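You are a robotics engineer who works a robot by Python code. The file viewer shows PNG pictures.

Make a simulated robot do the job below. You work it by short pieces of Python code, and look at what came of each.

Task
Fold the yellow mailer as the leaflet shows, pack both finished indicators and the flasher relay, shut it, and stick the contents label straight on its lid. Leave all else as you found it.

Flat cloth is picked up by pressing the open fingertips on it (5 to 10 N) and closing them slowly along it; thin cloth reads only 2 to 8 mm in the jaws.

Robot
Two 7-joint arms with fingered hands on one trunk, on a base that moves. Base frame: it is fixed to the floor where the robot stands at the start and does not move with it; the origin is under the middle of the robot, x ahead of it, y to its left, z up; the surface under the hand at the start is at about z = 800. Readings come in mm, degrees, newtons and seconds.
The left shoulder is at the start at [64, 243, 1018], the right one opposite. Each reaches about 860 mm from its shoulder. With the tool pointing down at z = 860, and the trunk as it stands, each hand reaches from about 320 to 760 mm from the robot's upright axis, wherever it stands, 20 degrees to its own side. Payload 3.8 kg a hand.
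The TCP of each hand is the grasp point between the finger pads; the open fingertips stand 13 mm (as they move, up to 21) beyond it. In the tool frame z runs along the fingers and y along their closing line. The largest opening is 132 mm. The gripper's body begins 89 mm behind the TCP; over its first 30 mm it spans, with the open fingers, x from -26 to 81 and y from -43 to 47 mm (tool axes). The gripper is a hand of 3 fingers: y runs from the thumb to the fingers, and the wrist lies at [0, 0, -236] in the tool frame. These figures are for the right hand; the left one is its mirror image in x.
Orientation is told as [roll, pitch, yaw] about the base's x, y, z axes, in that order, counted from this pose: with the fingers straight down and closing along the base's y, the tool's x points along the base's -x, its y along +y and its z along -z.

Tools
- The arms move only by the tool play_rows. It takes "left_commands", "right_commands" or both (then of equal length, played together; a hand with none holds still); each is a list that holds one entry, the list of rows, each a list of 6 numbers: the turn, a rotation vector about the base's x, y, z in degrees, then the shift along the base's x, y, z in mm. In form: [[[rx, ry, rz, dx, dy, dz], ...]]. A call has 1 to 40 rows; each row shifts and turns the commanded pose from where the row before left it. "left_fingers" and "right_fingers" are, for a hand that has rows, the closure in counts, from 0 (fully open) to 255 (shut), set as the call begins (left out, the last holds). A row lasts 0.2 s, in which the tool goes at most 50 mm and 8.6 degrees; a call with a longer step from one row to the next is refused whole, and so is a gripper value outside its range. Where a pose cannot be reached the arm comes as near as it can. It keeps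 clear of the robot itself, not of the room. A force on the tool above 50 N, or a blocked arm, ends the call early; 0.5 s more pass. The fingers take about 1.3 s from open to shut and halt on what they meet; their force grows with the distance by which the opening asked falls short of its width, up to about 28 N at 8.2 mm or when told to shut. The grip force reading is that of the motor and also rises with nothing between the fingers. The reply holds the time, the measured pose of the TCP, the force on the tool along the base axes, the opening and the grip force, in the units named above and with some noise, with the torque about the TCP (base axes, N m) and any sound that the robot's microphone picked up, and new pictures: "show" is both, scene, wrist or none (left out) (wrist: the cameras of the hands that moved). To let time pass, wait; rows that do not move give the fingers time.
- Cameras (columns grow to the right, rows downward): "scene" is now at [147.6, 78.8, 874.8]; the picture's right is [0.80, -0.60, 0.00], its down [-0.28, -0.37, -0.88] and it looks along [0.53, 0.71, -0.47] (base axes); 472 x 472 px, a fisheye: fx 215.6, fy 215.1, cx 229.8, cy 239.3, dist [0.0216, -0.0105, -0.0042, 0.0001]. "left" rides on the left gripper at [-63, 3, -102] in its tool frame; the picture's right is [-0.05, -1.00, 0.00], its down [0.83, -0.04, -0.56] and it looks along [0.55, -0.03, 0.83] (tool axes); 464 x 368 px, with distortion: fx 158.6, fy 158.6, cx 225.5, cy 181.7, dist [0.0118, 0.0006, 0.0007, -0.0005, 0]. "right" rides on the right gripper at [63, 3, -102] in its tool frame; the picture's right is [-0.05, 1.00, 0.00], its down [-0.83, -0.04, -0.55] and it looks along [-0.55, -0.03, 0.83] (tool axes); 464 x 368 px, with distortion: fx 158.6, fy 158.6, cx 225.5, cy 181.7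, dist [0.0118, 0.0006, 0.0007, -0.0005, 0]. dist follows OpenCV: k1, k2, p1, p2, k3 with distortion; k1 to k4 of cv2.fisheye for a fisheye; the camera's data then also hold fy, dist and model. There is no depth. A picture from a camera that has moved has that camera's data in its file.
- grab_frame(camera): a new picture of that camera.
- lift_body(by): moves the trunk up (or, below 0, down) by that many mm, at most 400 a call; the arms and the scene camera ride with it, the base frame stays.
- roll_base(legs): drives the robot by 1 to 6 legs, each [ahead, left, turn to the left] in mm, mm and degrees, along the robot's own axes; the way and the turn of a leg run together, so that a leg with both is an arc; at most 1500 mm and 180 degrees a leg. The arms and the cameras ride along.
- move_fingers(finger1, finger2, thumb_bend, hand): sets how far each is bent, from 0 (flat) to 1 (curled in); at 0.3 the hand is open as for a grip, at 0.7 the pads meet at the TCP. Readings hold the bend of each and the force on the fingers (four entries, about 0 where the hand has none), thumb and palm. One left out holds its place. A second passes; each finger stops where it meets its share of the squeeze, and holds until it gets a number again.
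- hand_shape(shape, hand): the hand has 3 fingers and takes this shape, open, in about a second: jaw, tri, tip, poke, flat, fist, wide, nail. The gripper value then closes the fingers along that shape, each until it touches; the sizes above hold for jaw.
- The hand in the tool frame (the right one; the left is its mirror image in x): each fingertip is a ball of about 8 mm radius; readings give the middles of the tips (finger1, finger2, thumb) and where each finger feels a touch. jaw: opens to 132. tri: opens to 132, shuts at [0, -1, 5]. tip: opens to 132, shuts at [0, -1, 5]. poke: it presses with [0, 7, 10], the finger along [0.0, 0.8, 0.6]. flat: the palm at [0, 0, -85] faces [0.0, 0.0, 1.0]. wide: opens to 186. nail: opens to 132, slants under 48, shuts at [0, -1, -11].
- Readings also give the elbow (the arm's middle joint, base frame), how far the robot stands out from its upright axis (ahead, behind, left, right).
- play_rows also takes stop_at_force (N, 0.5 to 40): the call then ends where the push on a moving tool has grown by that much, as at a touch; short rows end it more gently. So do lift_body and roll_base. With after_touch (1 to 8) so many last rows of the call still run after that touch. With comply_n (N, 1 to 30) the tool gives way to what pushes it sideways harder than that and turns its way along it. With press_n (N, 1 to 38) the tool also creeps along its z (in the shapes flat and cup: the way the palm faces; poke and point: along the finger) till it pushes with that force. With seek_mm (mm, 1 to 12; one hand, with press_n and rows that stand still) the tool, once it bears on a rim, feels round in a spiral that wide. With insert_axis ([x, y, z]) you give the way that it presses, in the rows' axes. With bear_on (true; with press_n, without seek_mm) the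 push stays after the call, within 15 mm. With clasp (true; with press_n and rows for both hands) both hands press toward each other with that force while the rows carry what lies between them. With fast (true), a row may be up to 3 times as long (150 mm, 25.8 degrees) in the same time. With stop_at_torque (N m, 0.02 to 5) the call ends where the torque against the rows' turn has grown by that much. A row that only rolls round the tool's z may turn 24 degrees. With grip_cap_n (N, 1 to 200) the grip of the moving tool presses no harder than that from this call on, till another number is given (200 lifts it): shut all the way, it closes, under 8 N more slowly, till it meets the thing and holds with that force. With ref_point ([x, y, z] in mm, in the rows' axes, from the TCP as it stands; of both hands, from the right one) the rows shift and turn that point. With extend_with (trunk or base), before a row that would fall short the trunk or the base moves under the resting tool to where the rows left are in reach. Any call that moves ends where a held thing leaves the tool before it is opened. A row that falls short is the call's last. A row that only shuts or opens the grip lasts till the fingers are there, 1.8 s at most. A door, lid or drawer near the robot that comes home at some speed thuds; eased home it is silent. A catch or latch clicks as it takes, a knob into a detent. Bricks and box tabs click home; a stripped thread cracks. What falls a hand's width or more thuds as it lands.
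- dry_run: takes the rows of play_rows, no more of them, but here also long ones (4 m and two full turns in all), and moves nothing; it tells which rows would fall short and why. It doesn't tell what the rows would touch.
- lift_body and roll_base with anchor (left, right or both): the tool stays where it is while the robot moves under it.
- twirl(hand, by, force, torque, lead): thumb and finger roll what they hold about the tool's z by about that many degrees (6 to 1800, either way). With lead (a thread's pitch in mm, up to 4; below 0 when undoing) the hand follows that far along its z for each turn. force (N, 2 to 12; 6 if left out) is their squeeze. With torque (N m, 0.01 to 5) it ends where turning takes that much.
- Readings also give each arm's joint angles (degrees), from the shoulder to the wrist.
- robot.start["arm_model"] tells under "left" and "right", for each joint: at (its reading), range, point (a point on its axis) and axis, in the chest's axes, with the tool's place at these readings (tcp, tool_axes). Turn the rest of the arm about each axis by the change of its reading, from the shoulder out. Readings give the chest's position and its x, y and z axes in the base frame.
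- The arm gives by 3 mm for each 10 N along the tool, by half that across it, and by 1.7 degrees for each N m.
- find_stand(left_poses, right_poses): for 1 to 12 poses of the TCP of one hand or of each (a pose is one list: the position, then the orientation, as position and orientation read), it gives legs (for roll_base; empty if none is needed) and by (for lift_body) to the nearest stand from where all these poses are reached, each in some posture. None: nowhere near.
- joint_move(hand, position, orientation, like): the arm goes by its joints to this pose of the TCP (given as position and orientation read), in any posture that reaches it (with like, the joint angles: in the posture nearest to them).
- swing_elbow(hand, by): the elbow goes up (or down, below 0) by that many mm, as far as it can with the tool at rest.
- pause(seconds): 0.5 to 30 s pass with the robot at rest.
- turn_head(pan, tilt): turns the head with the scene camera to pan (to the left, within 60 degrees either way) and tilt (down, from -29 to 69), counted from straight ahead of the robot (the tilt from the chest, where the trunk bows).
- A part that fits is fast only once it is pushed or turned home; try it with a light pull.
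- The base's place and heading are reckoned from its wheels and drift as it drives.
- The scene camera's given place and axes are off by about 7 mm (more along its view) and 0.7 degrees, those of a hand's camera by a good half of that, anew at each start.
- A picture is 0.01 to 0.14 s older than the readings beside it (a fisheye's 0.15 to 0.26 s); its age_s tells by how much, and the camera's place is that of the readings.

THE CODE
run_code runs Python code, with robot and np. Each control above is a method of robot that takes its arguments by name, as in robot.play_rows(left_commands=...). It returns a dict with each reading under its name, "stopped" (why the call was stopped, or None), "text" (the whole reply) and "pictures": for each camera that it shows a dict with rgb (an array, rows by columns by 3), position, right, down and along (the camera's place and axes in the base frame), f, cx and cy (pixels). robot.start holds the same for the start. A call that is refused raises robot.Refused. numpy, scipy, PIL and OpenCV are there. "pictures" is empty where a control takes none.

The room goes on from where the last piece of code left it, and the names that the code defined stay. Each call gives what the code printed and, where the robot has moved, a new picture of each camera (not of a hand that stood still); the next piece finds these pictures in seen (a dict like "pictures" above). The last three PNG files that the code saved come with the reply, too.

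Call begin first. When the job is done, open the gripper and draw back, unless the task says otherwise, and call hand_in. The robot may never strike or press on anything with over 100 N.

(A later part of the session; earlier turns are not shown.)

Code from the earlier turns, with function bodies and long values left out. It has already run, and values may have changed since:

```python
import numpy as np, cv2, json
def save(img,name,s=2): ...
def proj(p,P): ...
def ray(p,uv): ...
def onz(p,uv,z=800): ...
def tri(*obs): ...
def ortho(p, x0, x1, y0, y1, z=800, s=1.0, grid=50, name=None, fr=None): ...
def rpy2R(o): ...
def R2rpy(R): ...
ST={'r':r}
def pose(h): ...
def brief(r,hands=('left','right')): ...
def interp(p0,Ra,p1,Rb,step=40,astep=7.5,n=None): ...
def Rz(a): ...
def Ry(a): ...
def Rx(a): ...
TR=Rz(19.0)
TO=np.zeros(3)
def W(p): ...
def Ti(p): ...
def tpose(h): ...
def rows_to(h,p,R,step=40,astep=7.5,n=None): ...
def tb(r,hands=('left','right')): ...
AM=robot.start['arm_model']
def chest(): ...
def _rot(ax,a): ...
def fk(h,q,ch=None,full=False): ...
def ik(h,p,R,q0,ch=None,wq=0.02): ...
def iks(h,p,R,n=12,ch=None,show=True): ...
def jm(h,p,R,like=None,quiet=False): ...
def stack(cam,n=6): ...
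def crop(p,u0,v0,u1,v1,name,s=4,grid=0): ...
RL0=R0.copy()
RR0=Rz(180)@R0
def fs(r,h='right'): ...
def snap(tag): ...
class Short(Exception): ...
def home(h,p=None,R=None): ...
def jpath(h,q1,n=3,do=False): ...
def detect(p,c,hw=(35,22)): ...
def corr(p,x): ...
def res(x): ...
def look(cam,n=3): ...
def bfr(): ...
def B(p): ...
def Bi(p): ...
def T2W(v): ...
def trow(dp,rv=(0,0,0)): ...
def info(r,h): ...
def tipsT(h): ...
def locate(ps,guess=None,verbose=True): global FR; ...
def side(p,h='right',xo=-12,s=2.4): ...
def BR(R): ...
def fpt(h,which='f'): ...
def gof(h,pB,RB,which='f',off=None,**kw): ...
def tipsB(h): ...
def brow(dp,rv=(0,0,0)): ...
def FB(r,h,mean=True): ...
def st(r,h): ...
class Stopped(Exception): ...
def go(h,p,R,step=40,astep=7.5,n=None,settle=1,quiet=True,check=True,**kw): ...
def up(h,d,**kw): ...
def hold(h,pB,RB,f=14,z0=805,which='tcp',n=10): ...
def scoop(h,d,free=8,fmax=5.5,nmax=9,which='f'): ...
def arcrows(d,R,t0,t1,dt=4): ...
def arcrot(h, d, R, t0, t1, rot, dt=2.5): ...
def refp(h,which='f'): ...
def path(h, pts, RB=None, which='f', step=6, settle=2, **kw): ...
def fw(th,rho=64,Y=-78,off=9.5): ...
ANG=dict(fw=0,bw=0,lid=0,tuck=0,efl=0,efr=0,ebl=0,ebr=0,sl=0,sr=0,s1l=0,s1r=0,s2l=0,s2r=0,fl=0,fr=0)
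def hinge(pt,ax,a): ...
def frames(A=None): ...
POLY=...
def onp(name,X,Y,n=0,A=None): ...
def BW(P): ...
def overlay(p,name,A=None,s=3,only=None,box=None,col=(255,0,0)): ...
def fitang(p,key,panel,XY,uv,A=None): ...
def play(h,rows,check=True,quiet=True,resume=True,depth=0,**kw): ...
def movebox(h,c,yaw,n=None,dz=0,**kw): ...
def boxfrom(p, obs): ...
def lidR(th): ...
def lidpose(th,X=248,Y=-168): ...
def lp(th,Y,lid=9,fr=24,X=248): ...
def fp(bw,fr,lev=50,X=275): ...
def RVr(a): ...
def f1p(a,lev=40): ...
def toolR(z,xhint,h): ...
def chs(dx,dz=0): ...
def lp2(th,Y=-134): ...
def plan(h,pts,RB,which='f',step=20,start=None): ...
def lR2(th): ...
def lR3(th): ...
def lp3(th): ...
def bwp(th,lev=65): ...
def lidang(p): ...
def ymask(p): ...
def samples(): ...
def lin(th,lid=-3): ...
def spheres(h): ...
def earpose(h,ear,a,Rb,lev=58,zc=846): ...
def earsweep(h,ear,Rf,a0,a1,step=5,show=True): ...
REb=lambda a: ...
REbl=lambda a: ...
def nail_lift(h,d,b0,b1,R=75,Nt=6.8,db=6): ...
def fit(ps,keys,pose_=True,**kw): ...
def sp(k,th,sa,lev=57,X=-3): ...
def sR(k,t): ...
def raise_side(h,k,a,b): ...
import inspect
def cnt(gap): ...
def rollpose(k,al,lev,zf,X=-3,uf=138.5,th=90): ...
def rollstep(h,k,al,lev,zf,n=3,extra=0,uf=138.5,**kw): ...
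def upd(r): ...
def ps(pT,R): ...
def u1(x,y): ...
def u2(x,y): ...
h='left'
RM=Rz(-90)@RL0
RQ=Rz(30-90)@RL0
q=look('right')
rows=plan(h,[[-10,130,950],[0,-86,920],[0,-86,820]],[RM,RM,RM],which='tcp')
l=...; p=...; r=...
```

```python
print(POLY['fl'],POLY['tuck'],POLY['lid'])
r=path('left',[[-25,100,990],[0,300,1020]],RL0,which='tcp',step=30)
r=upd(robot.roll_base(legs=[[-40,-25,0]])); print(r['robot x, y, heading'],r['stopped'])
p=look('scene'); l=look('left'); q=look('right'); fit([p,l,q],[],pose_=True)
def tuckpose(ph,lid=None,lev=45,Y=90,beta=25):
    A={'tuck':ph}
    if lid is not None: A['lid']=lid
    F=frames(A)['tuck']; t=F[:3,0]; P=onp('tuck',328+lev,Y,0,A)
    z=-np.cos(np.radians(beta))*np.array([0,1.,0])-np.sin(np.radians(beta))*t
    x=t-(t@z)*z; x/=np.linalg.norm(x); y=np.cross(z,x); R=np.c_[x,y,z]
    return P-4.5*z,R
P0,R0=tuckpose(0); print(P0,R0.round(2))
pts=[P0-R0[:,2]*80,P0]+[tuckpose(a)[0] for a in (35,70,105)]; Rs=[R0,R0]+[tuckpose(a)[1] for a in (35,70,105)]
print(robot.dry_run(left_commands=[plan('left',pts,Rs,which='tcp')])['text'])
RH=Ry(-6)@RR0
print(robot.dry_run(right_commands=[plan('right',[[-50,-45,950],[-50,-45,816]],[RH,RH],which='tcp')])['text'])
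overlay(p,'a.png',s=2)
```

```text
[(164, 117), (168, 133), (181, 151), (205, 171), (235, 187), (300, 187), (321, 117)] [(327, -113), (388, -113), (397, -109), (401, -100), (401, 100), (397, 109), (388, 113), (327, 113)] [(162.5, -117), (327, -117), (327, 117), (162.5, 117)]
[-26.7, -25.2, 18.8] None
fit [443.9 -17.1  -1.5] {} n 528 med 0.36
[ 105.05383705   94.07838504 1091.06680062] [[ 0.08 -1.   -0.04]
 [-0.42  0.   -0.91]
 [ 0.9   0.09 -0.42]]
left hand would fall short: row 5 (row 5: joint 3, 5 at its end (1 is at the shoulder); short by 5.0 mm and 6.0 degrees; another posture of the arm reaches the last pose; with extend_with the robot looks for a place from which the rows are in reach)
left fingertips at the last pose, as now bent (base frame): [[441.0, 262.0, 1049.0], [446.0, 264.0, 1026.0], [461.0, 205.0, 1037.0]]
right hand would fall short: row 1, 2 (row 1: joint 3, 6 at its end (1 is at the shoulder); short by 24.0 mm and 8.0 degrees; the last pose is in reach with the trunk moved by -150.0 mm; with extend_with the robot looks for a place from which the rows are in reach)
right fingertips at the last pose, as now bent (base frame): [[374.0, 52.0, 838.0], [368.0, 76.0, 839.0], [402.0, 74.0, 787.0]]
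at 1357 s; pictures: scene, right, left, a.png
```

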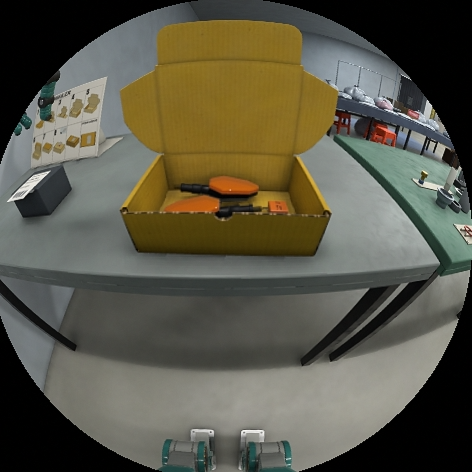

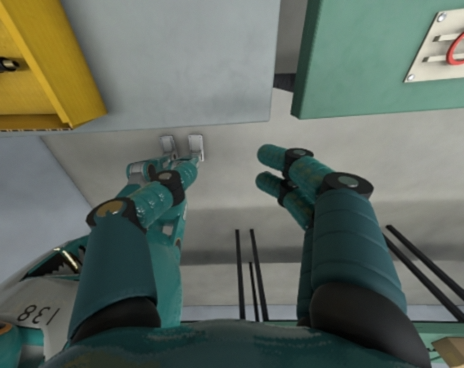

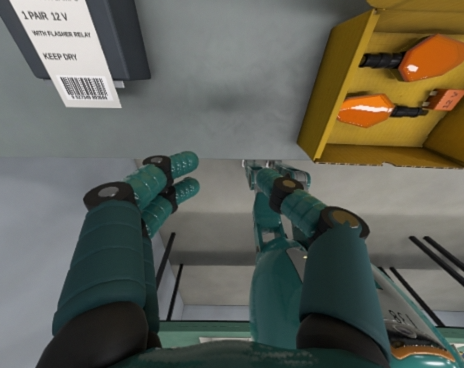

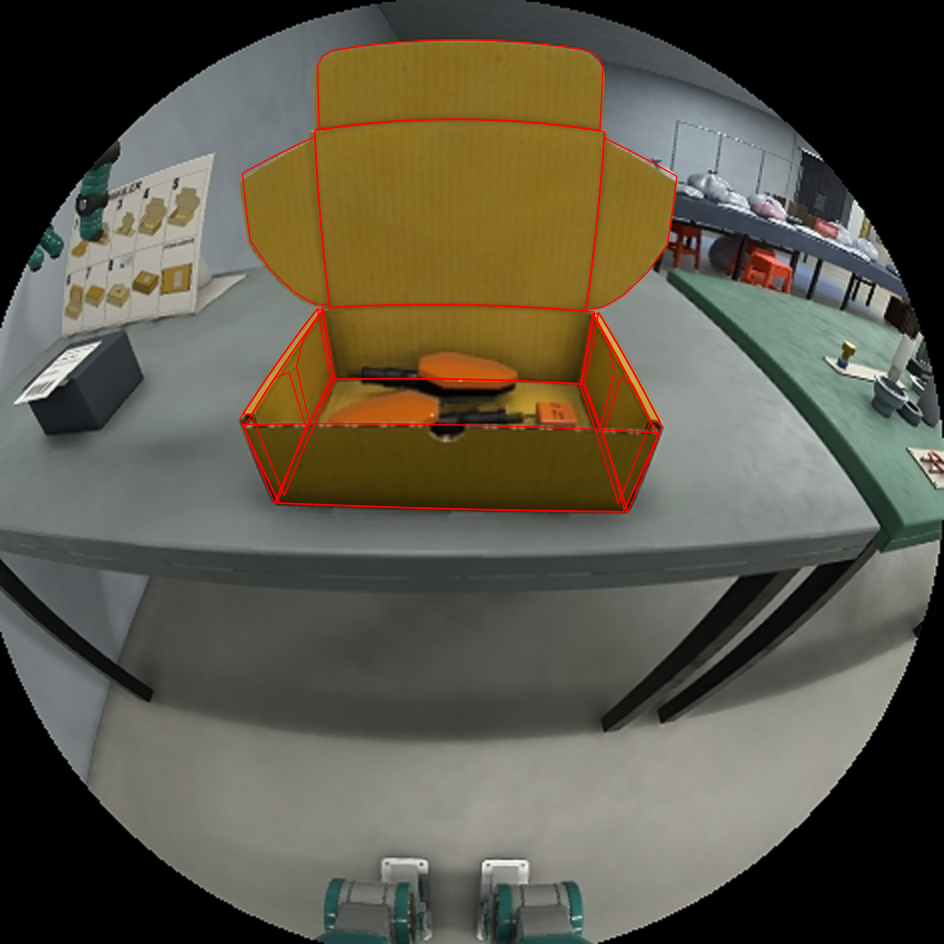

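```python
tb(ST['r']); print(AM['left']['range'],AM['right']['range']); print(ST['r']['chest position'],ST['r']['trunk travel left (down, up)'])
for t in (0,-3,-6):
    RH=Ry(t)@RR0
    print(t,robot.dry_run(right_commands=[plan('right',[[-40,-200,960],[-50,-45,920],[-50,-45,816]],[RR0,RH,RH],which='tcp')])['text'][:300])
    print(ik('right',B([-50,-45,816]),BR(RH),[113,25,-127,91,-65,40,-18]))
for beta in (0,12,25,35):
  q=np.array([90,80,-87,96,-47,60,-150.])
  for a in (0,35,70,105):
    P,R=tuckpose(a,beta=beta); q,e,ea=ik('left',B(P),BR(R),q); print(beta,a,q.round(),round(e,1),round(ea,1))
```

```text
t 1356.7 stopped: None
  left [ 410.9  257.5 1020. ] [-86.1  20.7 -66.9] F [-0.2  0.5 -0.3] w 43.7 g 0.0 J [127, 75, -120, 107, -65, 69, -48]
  right [ 340.6 -354.  1001. ] [-86.1  20.1 114.5] F [ 0.2  0.3 -0.5] w 45.4 g 0.2 J [128, 92, -124, 120, -73, 70, -48]
[[-66.0, 170.0], [-23.0, 147.0], [-147.0, 147.0], [2.0, 144.0], [-164.0, 164.0], [-115.0, 115.0], [-172.0, 172.0]] [[-66.0, 170.0], [-23.0, 147.0], [-147.0, 147.0], [2.0, 144.0], [-164.0, 164.0], [-115.0, 115.0], [-172.0, 172.0]]
[-35.4, -28.3, 1177.6] [-474.0, 7.0]
0 right hand would fall short: row 1, 2, 3 (row 1: joint 3, 6 at its end (1 is at the shoulder); short by 24.0 mm and 17.0 degrees; the last pose is in reach with the trunk moved by -150.0 mm; with extend_with the robot looks for a place from which the rows are in reach)
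right fingertips at the last p
(array([ 116.27432771,   25.79923331, -127.96020578,   95.31273191,
        -66.79966423,   38.30954741,  -15.05955471]), np.float64(0.0010474847447827802), np.float64(0.000778392979608424))
-3 right hand would fall short: row 1, 2, 3 (row 1: joint 3, 6 at its end (1 is at the shoulder); short by 24.0 mm and 17.0 degrees; the last pose is in reach with the trunk moved by -150.0 mm; with extend_with the robot looks for a place from which the rows are in reach)
right fingertips at the last p
(array([ 118.63226301,   24.39237141, -130.58092017,   97.99521274,
        -70.97106978,   34.4332138 ,   -9.04279794]), np.float64(0.002598341174711327), np.float64(0.0022919892329711367))
-6 right hand would fall short: row 1, 2, 3 (row 1: joint 3, 6 at its end (1 is at the shoulder); short by 24.0 mm and 17.0 degrees; the last pose is in reach with the trunk moved by -150.0 mm; with extend_with the robot looks for a place from which the rows are in reach)
right fingertips at the last p
(array([ 120.1932975 ,   23.36875713, -132.10930237,  100.5491038 ,
        -77.53908783,   31.97172398,   -1.23856769]), np.float64(0.004859103528297725), np.float64(0.004541003384794348))
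0 0 [ 86.  54. -90.  58.  18.  72. -14.] 0.0 0.0
0 35 [ 81.  58. -82.  68.  12.  66. -48.] 0.0 0.0
0 70 [ 73.  59. -73.  73.   5.  63. -82.] 0.0 0.0
0 105 [  67.   57.  -65.   72.   -2.   64. -115.] 0.0 0.0
12 0 [ 94.  55. -97.  59.  11.  69.  -8.] 0.0 0.0
12 35 [ 87.  65. -86.  79.   7.  52. -43.] 0.0 0.0
12 70 [ 71.  67. -71.  89.   4.  43. -80.] 0.0 0.0
12 105 [  57.   61.  -57.   86.   -1.   46. -117.] 0.0 0.0
25 0 [ 103.   55. -104.   60.    3.   68.   -1.] 0.0 0.0
25 35 [ 96.  70. -93.  89.  -3.  39. -31.] 0.0 0.0
25 70 [ 68.  73. -66. 103.  -7.  22. -69.] 0.0 0.0
25 105 [  42.   58.  -40.   99.  -14.   27. -110.] 0.0 0.0
35 0 [ 109.   53. -109.   59.   -3.   69.    5.] 0.0 0.0
35 35 [ 105.   72. -101.   95.  -14.   31.  -18.] 0.0 0.0
35 70 [ 71.  76. -69. 113. -28.   6. -46.] 0.0 0.0
35 105 [ 32.  51. -29. 107. -40.  15. -91.] 0.0 0.0
at 1357 s; pictures: scene
```

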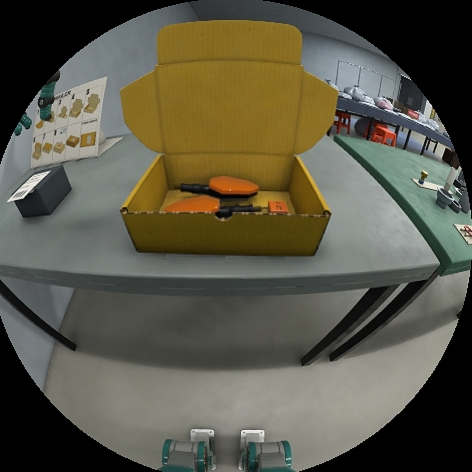

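```python
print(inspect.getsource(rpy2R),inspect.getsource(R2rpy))
R0=np.diag([-1.,1,-1])
tb(ST['r'])
import types
used=set()
for n,f in list(globals().items()):
    if isinstance(f,types.FunctionType) and f.__module__==play.__module__:
        def names(c):
            s=set(c.co_names)
            for k_ in c.co_consts:
                if isinstance(k_,types.CodeType): s|=names(k_)
            return s
        used|={x for x in names(f.__code__) if x in globals() and not callable(globals()[x]) and not isinstance(globals()[x],types.ModuleType)}
print(sorted(used))
RH=Ry(-6)@RR0
print(robot.dry_run(right_commands=[plan('right',[[-40,-200,960],[-50,-45,920],[-50,-45,816]],[RR0,RH,RH],which='tcp')])['text'][:300])
for beta in (10,20):
    Pa,Ra_=tuckpose(0,beta=beta)
    pts=[Pa-Ra_[:,2]*80,Pa]+[tuckpose(a,beta=beta)[0] for a in (35,70,105)]; Rs=[Ra_,Ra_]+[tuckpose(a,beta=beta)[1] for a in (35,70,105)]
    print(robot.dry_run(left_commands=[plan('left',pts,Rs,which='tcp')])['text'])
```

```text
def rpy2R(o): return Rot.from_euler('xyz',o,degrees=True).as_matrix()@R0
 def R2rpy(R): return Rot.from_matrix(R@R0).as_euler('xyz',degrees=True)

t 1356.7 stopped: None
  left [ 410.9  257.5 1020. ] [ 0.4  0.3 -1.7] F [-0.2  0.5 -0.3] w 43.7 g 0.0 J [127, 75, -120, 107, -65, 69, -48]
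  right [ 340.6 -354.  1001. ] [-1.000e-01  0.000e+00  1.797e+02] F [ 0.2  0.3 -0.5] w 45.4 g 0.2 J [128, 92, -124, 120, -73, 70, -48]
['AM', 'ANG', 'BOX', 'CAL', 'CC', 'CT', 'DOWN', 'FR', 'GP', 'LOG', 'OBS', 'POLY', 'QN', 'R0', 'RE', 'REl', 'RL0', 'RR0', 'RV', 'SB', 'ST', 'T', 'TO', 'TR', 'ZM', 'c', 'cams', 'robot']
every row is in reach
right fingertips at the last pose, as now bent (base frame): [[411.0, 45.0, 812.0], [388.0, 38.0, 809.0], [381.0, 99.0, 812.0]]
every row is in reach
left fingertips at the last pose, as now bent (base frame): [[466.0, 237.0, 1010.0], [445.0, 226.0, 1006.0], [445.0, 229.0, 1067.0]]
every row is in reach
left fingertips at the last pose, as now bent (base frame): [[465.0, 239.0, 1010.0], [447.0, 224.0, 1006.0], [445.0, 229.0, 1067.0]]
at 1357 s; pictures: scene
```

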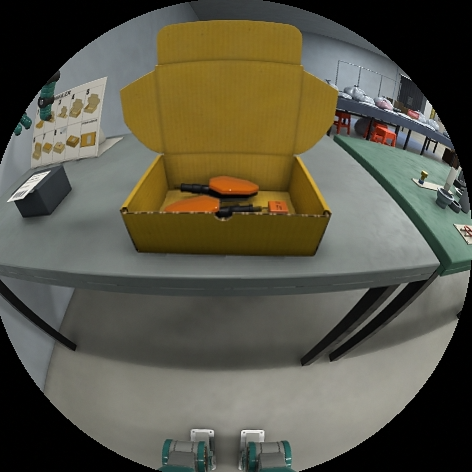

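```python
r=play('right',[[0]*6]*2,right_fingers=100)
r=path('right',[[-45,-200,960],[-52,-45,930],[-52,-45,870]],[RR0,RH,RH],which='tcp',step=25)
r=path('right',[[-52,-45,830]],RH,which='tcp',step=8,stop_at_force=3); st(r,'right')
r=hold('right',[-52,-45],RH,f=15,z0=826)
r=play('left',[[0]*6]*2,left_fingers=150)
Pa,Ra_=tuckpose(0,beta=20)
r=path('left',[[20,290,1090],Pa-Ra_[:,2]*110],[sR('l',40),Ra_],which='tcp',step=25); tb(r,('left',))
r=path('left',[Pa-Ra_[:,2]*45],Ra_,which='tcp',step=20); st(r,'left')
l=look('left'); p=look('scene'); overlay(l,'a.png',s=2,only=['lid','tuck','fl','bw']); overlay(p,'b.png',s=2)
```

```text
R tips [[-38.7, -90.9, 825.8], [-62.1, -92.5, 823.4], [-50.1, 4.6, 825.8]] F [0.  0.2 0.3] ff [0.1, 0.0, 0.1, 0.0, 0.0, 0.0] touch None |  []
R tips [[-39.6, -92.7, 814.6], [-63.0, -94.1, 812.2], [-50.0, 2.8, 812.8]] F [-0.4  0.3 13.3] ff [0.0, 14.4, 0.0, 0.1, 4.1, 0.0] touch [None, [-16.0, 49.8, 13.1], [-4.9, -55.2, 12.5]] |  []
t 1375.3 stopped: None
  left [ 557.   177.8 1129.4] [ 14.2  69.4 102. ] F [0.2 0.2 0.5] w 53.7 g 0.0 J [102, 58, -109, 44, 11, 88, -5]
  > left joints allow a turn about the tool's z of: [180.0, -180.0]
L tips [[70.9, 136.3, 1095.8], [71.7, 127.5, 1118.5], [142.9, 131.3, 1101.1]] F [-0.2 -0.3  0.2] ff [0.0, 0.1, 0.1, 0.0, 0.0, 0.0] touch None |  []
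at 1377 s; pictures: scene, right, left, a.png, b.png
```

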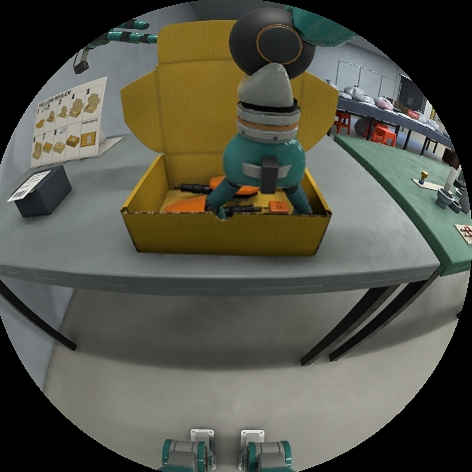

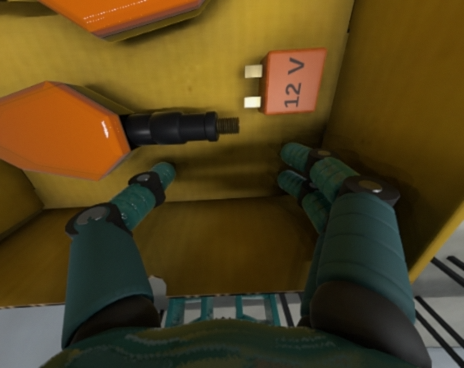

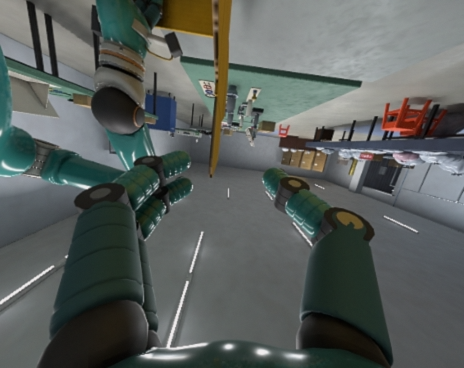

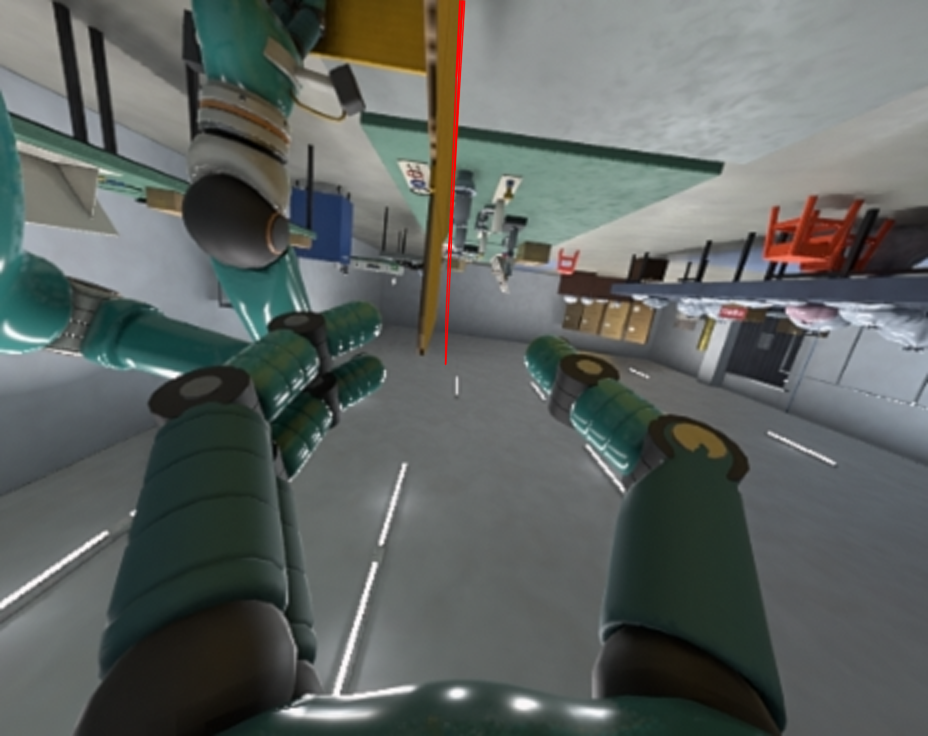

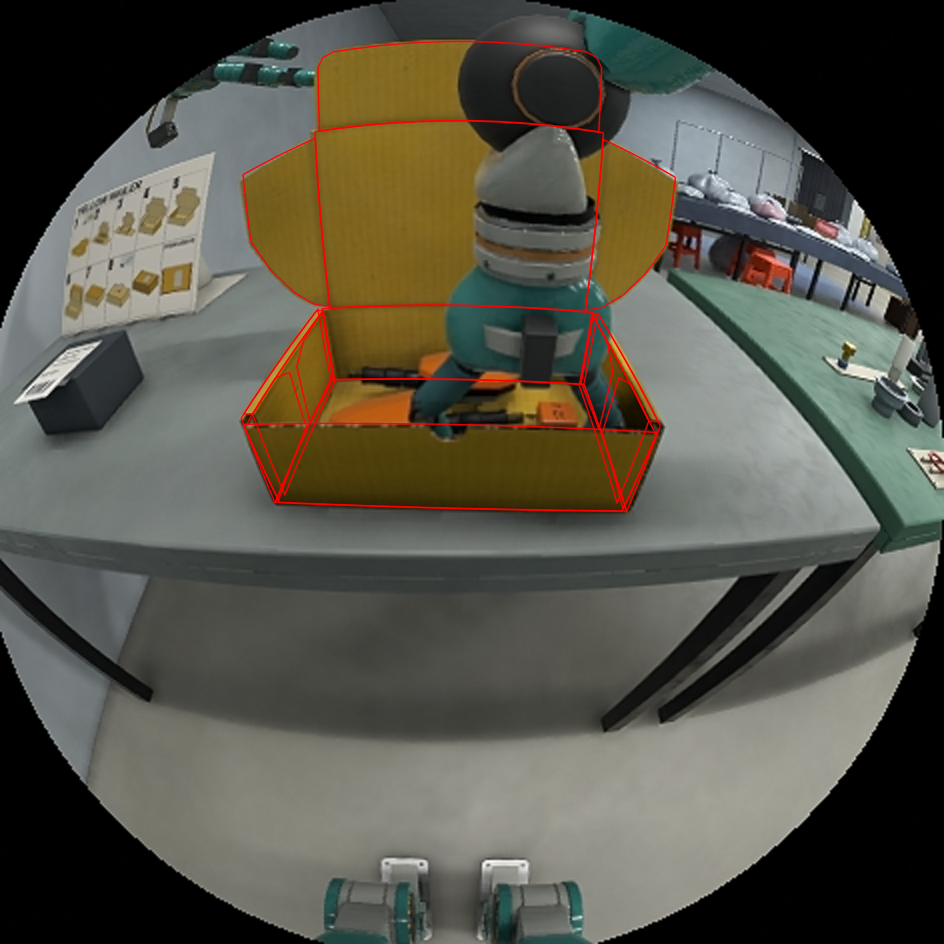

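```python
ANG.update(lid=-1.2)
overlay(l,'a.png',s=3,only=['lid','tuck','fl','bw'],box=(150,0,300,200))
Pa,Ra_=tuckpose(0,beta=20)
r=path('left',[Pa-Ra_[:,2]*30,Pa],Ra_,which='tcp',step=10); st(r,'left')
r=play('left',[[0]*6]*3,left_fingers=215)
r=play('left',[[0]*6]*5,left_fingers=255,grip_cap_n=26); st(r,'left'); fs(r,'left')
```

```text
L tips [[62.2, 94.4, 1079.9], [62.1, 85.7, 1102.6], [134.0, 89.1, 1088.0]] F [0.4 0.3 0. ] ff [0.1, 0.1, 0.1, 0.0, 0.0, 0.1] touch None |  []
L tips [[89.8, 93.7, 1078.9], [91.1, 85.2, 1101.6], [104.5, 90.8, 1090.2]] F [-0.3 -0.1  0.2] ff [10.3, 12.7, 0.1, 0.1, 23.0, 0.0] touch [[-12.0, 0.6, 4.4], [10.6, 0.9, 4.9], [0.5, -1.9, 3.6]] |  []
jaw [[-12.2, 6.5, 3.8], [12.1, 6.2, 4.0], [0.1, -7.7, 2.4]] [0.71, 0.71, 0.71] [10.3, 12.7, 0.1, 0.1, 23.0, 0.0] 0.0 26.4 None
at 1382 s; pictures: scene, left, a.png
```

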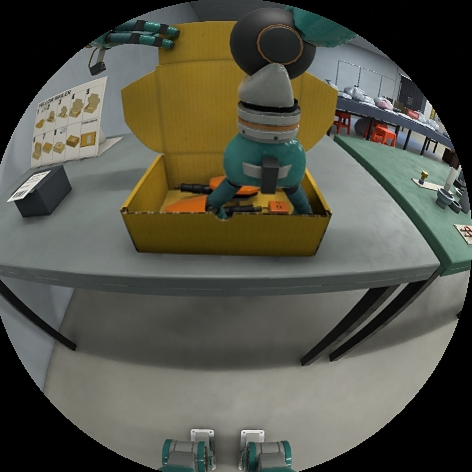

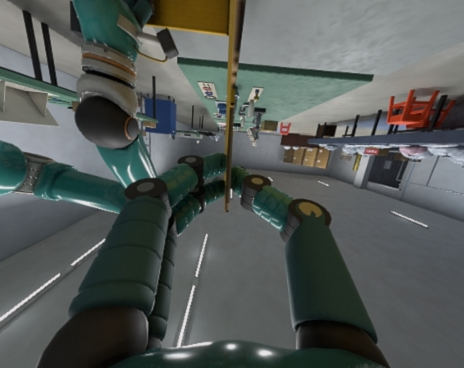

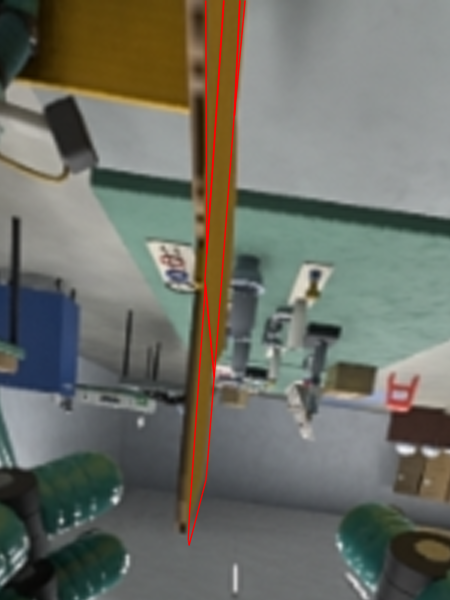

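```python
def tuckgo(a,b,lid=None,n=None):
    ts=np.linspace(a,b,(n or max(2,int(abs(b-a)/4)))+1)[1:]
    PR=[tuckpose(t,lid=lid,beta=20) for t in ts]
    r=path('left',[x[0] for x in PR],[x[1] for x in PR],which='tcp',step=10,settle=3,resume=False)
    print(b,end=' '); st(r,'left'); print('   M',(np.array(r['left_torque'])@TR).round(2),'R',FB(r,'right')); return r
for a,b in [(0,15),(15,32),(32,50)]: r=tuckgo(a,b)
l=look('left'); p=look('scene'); overlay(l,'a.png',A={'tuck':50},s=2,only=['lid','tuck','fl','bw']); overlay(p,'b.png',A={'tuck':50},s=2)
```

```text
15 L tips [[78.2, 95.1, 1075.6], [76.6, 86.1, 1098.4], [91.5, 90.7, 1090.6]] F [-0.6 -2.5  0.7] ff [14.6, 10.8, 0.0, 0.0, 24.8, 0.0] touch [[-11.8, 3.5, 4.9], [11.0, -0.1, 5.3], [1.1, -2.4, 2.6]] |  []
   M [ 0.08  0.16 -0.01] R [-0.7  0.  14.2]
32 L tips [[71.6, 92.6, 1073.8], [64.6, 84.6, 1095.9], [80.1, 90.2, 1092.7]] F [-1.5 -0.8  5.7] ff [18.1, 9.2, 0.0, 0.0, 27.8, 0.0] touch [[-13.2, 3.5, 5.1], [10.1, -1.0, 4.8], [1.0, -1.8, 3.6]] |  []
   M [0.04 0.22 0.03] R [-0.1 -0.1 15.4]
50 L tips [[65.6, 93.9, 1065.0], [51.6, 84.3, 1081.5], [67.3, 89.8, 1083.4]] F [-0.9 -2.2  9.9] ff [11.5, 11.2, 0.0, 0.0, 28.1, 0.0] touch [[-11.5, 1.6, 3.9], [10.4, -1.1, 5.2], [1.5, -3.1, 2.8]] |  []
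   M [-0.07 -0.02 -0.04] R [ 0.6  0.6 14.8]
at 1387 s; pictures: scene, left, a.png, b.png
```

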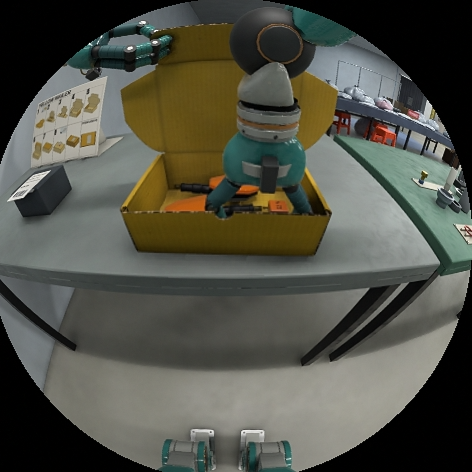

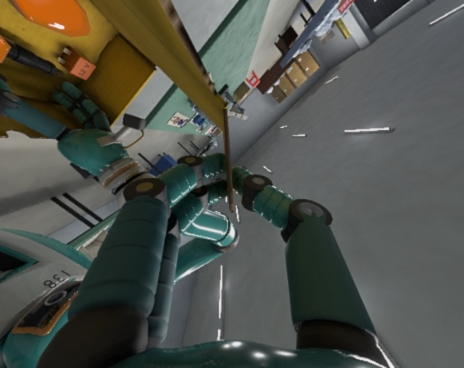

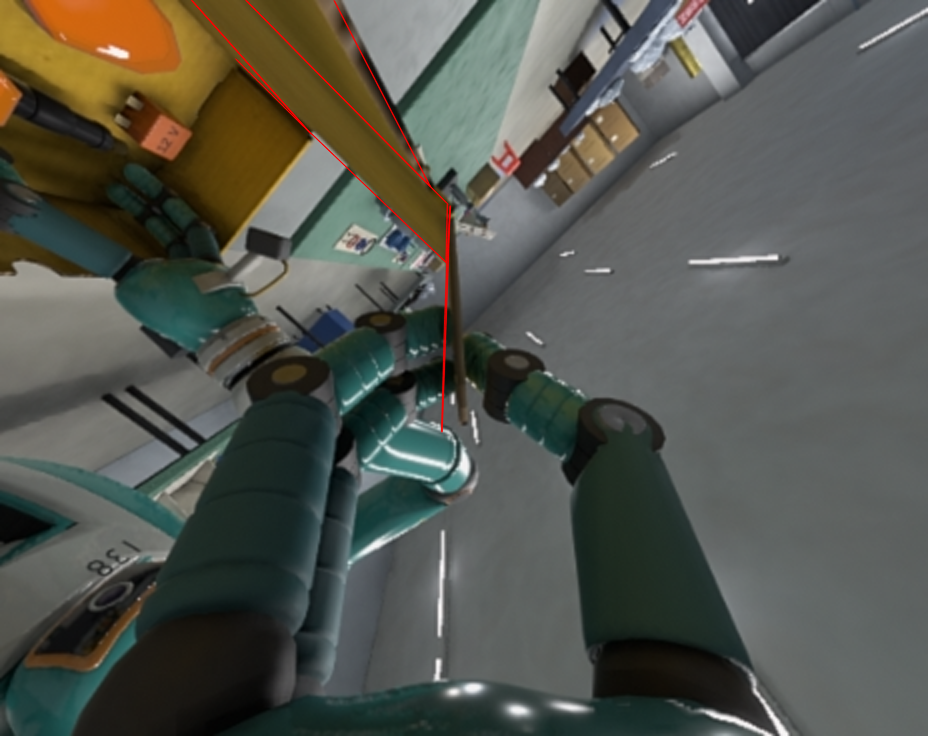

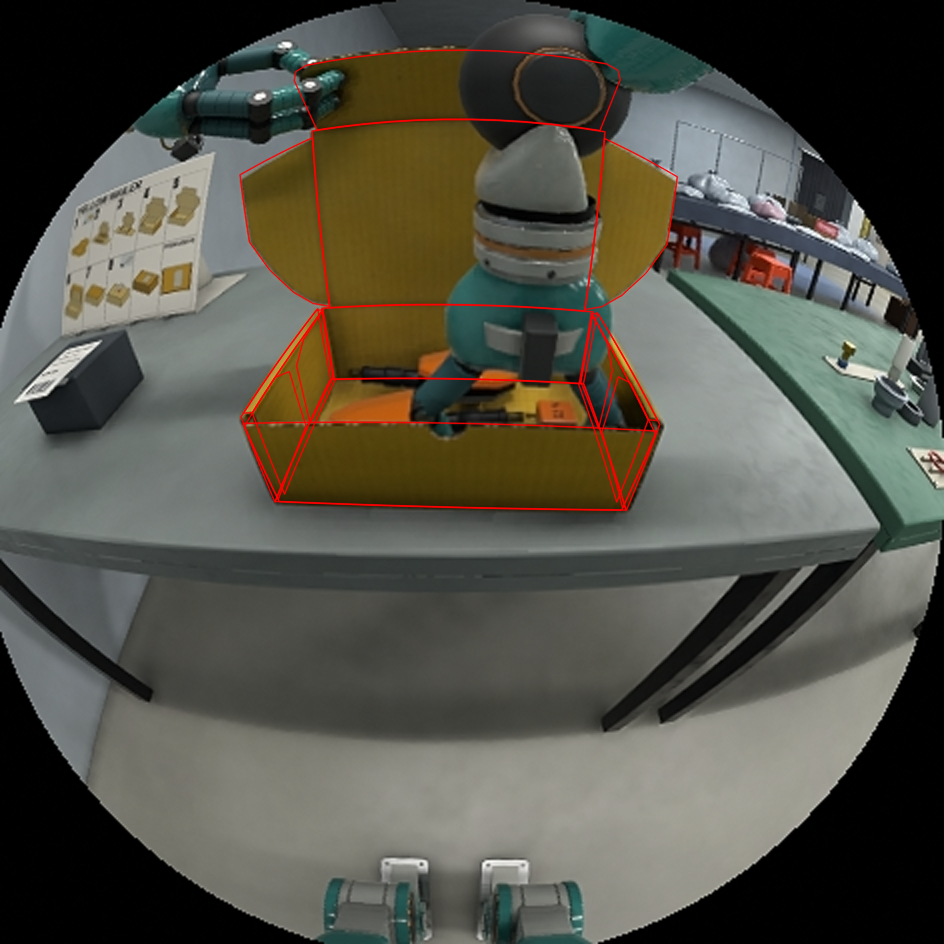

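```python
for a,b in [(50,68),(68,85),(85,100)]: r=tuckgo(a,b,lid=-2.5)
l=look('left'); p=look('scene'); overlay(l,'a.png',A=[{'tuck':100,'lid':-2.5},{'tuck':90,'lid':-2.5}],s=2,only=['lid','tuck','fl','bw']); overlay(p,'b.png',A={'tuck':100,'lid':-2.5},s=2)
```

```text
68 L tips [[65.1, 95.6, 1052.7], [45.5, 86.0, 1063.7], [60.0, 90.8, 1070.3]] F [-1.1 -1.8  7.8] ff [9.6, 12.0, 0.1, 0.0, 27.5, 0.0] touch [[-12.4, 1.0, 3.8], [11.0, -0.2, 5.3], [0.2, -2.6, 4.2]] |  []
   M [-0.04 -0.04 -0.05] R [-0.1 -0.3 13.5]
85 L tips [[64.4, 95.4, 1043.6], [42.5, 85.7, 1048.4], [54.4, 90.4, 1059.0]] F [-1. -2.  6.] ff [9.5, 11.9, 0.1, 0.0, 26.8, 0.1] touch [[-11.9, 1.0, 4.1], [11.4, 0.2, 5.1], [-0.2, -2.7, 3.6]] |  []
   M [-0.02 -0.05 -0.05] R [-0.7  0.7 15.4]
100 L tips [[66.3, 94.5, 1034.6], [43.9, 84.7, 1033.7], [52.8, 89.5, 1047.0]] F [-0.7 -0.5  5.7] ff [9.4, 12.2, 0.0, 0.0, 27.0, 0.0] touch [[-11.3, 1.2, 4.1], [10.7, 0.0, 5.3], [0.0, -2.4, 3.6]] |  []
   M [ 0.01 -0.04 -0.04] R [-0.1  0.3 15.2]
at 1391 s; pictures: scene, left, a.png, b.png
```

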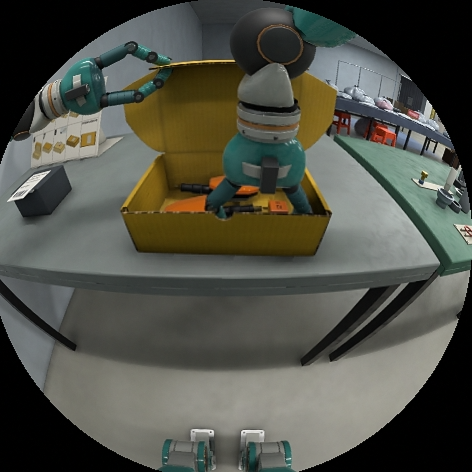

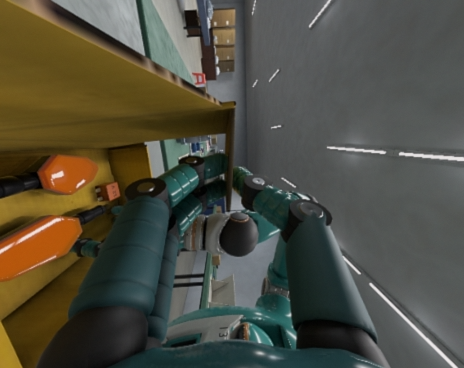

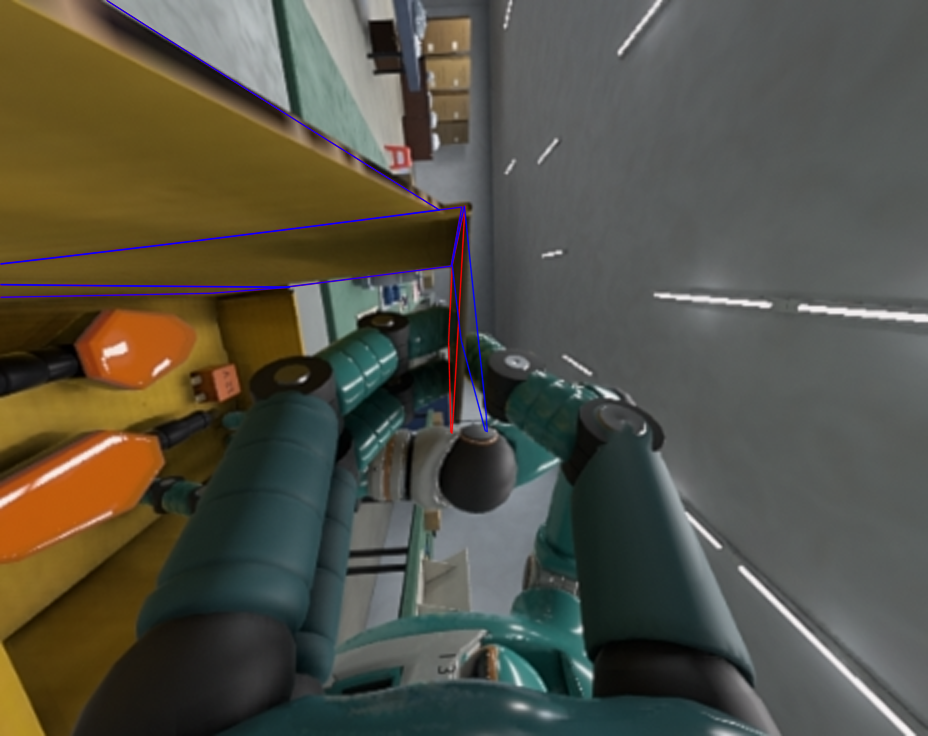

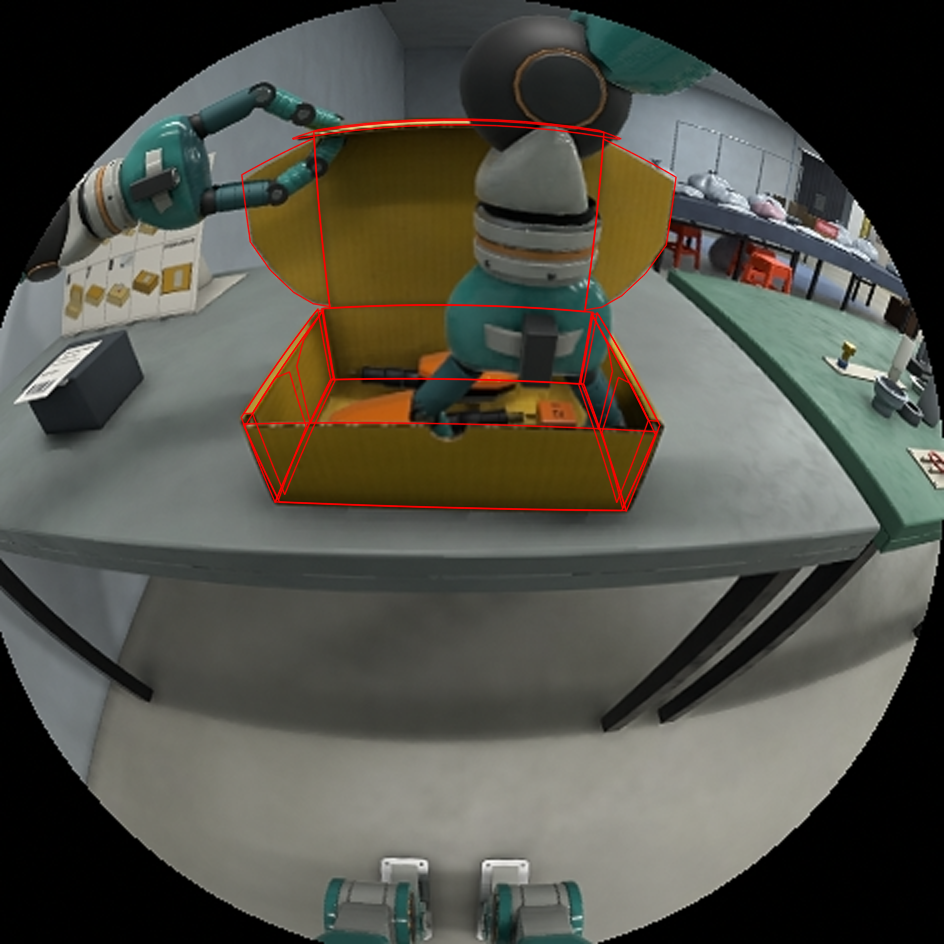

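```python
for a,b in [(100,88),(88,78),(78,70)]:
    r=tuckgo(a,b,lid=-2)
    if FB(r,'left')[2]<1.5: break
r=play('left',[[0]*6]*3,left_fingers=225); st(r,'left')
r=play('left',[[0]*6]*3,left_fingers=160); st(r,'left')
Pa,Ra_=tuckpose(b,lid=-2,beta=20)
r=path('left',[Pa-Ra_[:,2]*55],Ra_,which='tcp',step=10); st(r,'left')
l=look('left'); overlay(l,'a.png',A=[{'tuck':70,'lid':-1.2},{'tuck':60,'lid':-1.2}],s=2,only=['lid','tuck','fl','bw'])
```

```text
88 L tips [[61.3, 94.7, 1039.1], [38.0, 85.2, 1041.0], [50.3, 90.0, 1053.9]] F [-0.5 -2.3  4.4] ff [8.8, 12.6, 0.0, 0.0, 25.8, 0.0] touch [[-12.2, 0.1, 4.1], [12.6, 0.3, 5.4], [0.2, -3.2, 4.1]] |  []
   M [ 0.03 -0.05 -0.05] R [-0.1  0.7 16. ]
78 L tips [[63.7, 95.3, 1048.0], [41.2, 85.6, 1054.0], [55.6, 90.4, 1064.5]] F [-0.2 -2.7  1.7] ff [9.9, 12.2, 0.0, 0.0, 23.8, 0.1] touch [[-12.4, 0.7, 4.5], [11.1, -0.4, 4.9], [0.8, -2.1, 4.5]] |  []
   M [ 0.02  0.02 -0.05] R [-0.9  0.9 14.2]
70 L tips [[64.9, 94.6, 1051.8], [43.4, 84.9, 1060.9], [59.2, 89.7, 1069.3]] F [ 0.3 -2.7  1.3] ff [9.9, 12.5, 0.0, 0.0, 23.3, 0.1] touch [[-11.8, 1.1, 3.5], [11.0, 0.8, 4.8], [0.2, -2.3, 4.9]] |  []
   M [ 0.02 -0.03  0.01] R [-0.3  0.4 13.9]
L tips [[60.7, 96.2, 1042.8], [40.6, 87.9, 1050.9], [63.6, 91.8, 1077.8]] F [ 0.  -0.5  0.3] ff [0.0, 0.1, 0.1, 0.0, 0.0, 0.1] touch None |  []
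L tips [[54.0, 95.7, 1026.7], [33.4, 87.6, 1035.7], [69.9, 92.0, 1093.0]] F [-0.   0.3  0.1] ff [0.0, 0.0, 0.1, 0.0, 0.0, 0.1] touch None |  []
L tips [[34.0, 146.1, 1035.7], [13.4, 138.1, 1044.7], [49.9, 142.5, 1102.0]] F [ 0.1  0.1 -0.2] ff [0.0, 0.1, 0.0, 0.0, 0.0, 0.0] touch None |  []
at 1401 s; pictures: scene, left, a.png
```

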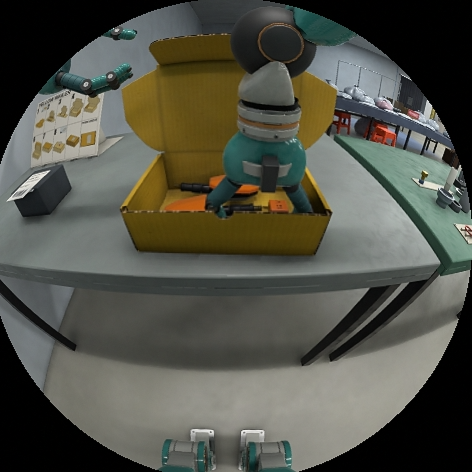

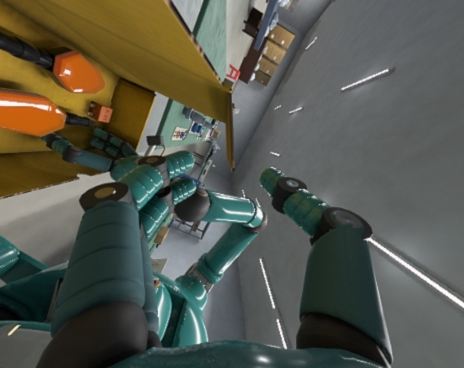

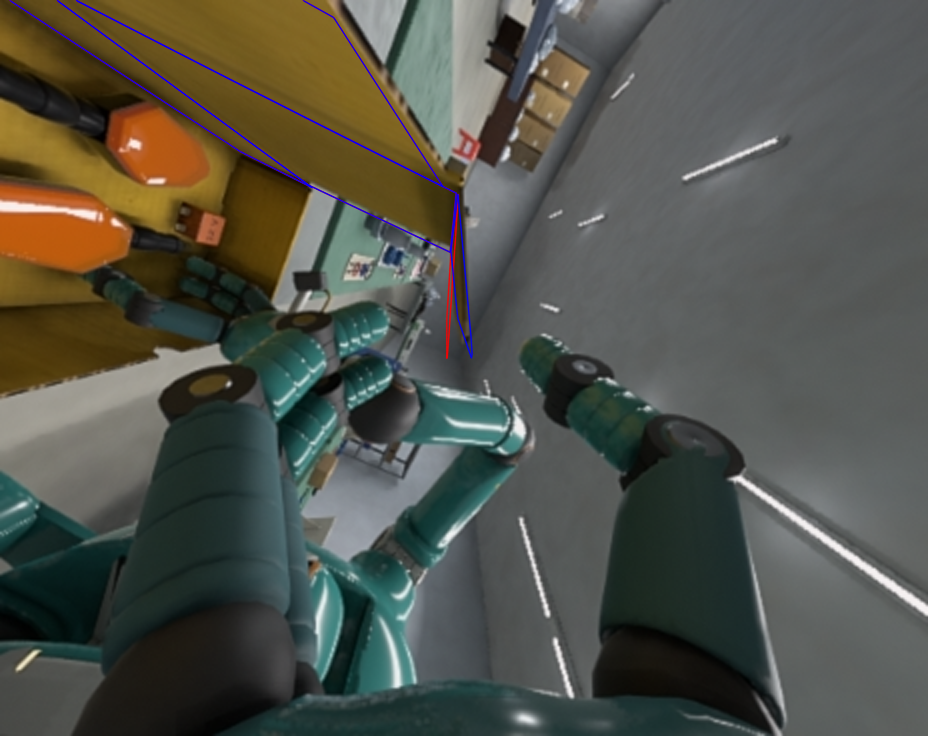

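```python
ANG.update(tuck=63,lid=-2.5)
def flapA(k,ph,d0=14): return {'f'+k:ph,'lid':-2.5+d0*np.clip(ph/35,0,1)*np.cos(np.radians(ph))}
def flapP(k,ph,lev=51,rr=87,n=-9.5,d0=14):
    s=1 if k=='l' else -1
    return onp('f'+k,162.5+rr,s*(117+lev),n,flapA(k,ph,d0))
h='left';k='l'; RF=sR(k,68)
Pq=flapP(k,0,n=-24); print(Pq)
pts=[[40,260,1060],[Pq[0],250,Pq[2]+20],Pq]+[flapP(k,a) for a in (30,60,90,118)]
print(robot.dry_run(left_commands=[plan(h,pts,[RF]*len(pts),which='t')])['text'])
r=path(h,[Pa-Ra_[:,2]*130],Ra_,which='tcp',step=25)
r=play(h,[[0]*6]*2,left_fingers=180)
r=path(h,[[40,270,1050],[Pq[0],250,Pq[2]+10],Pq],RF,which='t',step=20); st(r,h)
l=look('left'); overlay(l,'a.png',s=2,only=['lid','tuck','fl','bw'])
```

```text
[116.55215239 168.         964.58718835]
left hand would fall short: row 2, 3 (row 2: the arm is stretched; short by 22.0 mm and 0.0 degrees; another posture of the arm reaches the last pose; with extend_with the robot looks for a place from which the rows are in reach)
left fingertips at the last pose, as now bent (base frame): [[452.0, 266.0, 911.0], [429.0, 259.0, 911.0], [447.0, 240.0, 974.0]]
Traceback (most recent call last):
  File "code163", line 12, in <module>
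    r=path(h,[[40,270,1050],[Pq[0],250,Pq[2]+10],Pq],RF,which='t',step=20); st(r,h)
  File "code51", line 16, in path
    r=play(h,rows[i:i+40],**kw)
  File "code53", line 6, in play
    if 'fall short' in d['text']: raise Short(d['text'])
                                  ^^^^^^^^^^^^^^^^^^^^^^
Short: left hand would fall short: row 13, 14 (row 13: the arm is stretched; short by 8.0 mm and 0.0 degrees; another posture of the arm reaches the last pose; with extend_with the robot looks for a place from which the rows are in reach)
left fingertips at the last pose, as now bent (base frame): [[490.0, 349.0, 914.0], [467.0, 342.0, 914.0], [485.0, 327.0, 965.0]]
at 1403 s; pictures: scene, left
```

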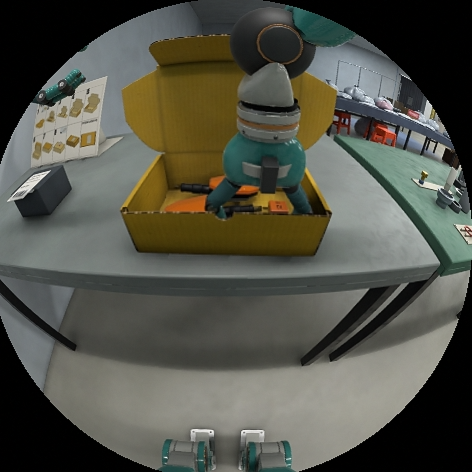

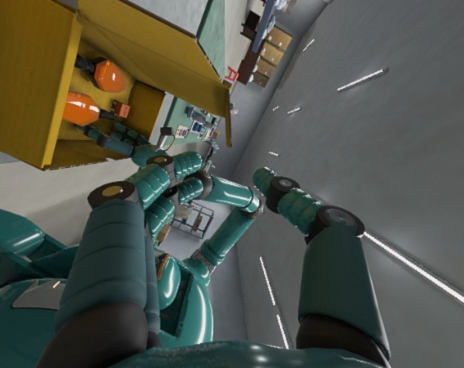

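```python
for t in (58,52,46):
    RF=sR(k,t)
    pts=[[40,250,1040],[Pq[0],225,Pq[2]+10],Pq]+[flapP(k,a) for a in (30,60,90,118)]
    d_=robot.dry_run(left_commands=[plan(h,pts,[RF]*len(pts),which='t')])['text']; print(t,d_[:150])
    if 'every row' in d_: break
r=path(h,pts[:3],RF,which='t',step=20); st(r,h)
l=look('left'); overlay(l,'a.png',s=2,only=['lid','tuck','fl','bw'])
```

```text
58 every row is in reach
left fingertips at the last pose, as now bent (base frame): [[448.0, 274.0, 928.0], [425.0, 267.0, 928.0], [445.0, 244.0, 975.0]
L tips [[127.2, 201.1, 918.1], [103.4, 200.4, 917.6], [115.9, 171.7, 964.5]] F [ 0.2 -0.3 -0.1] ff [0.1, 0.0, 0.0, 0.1, 0.0, 0.0] touch None |  []
at 1407 s; pictures: scene, left, a.png
```

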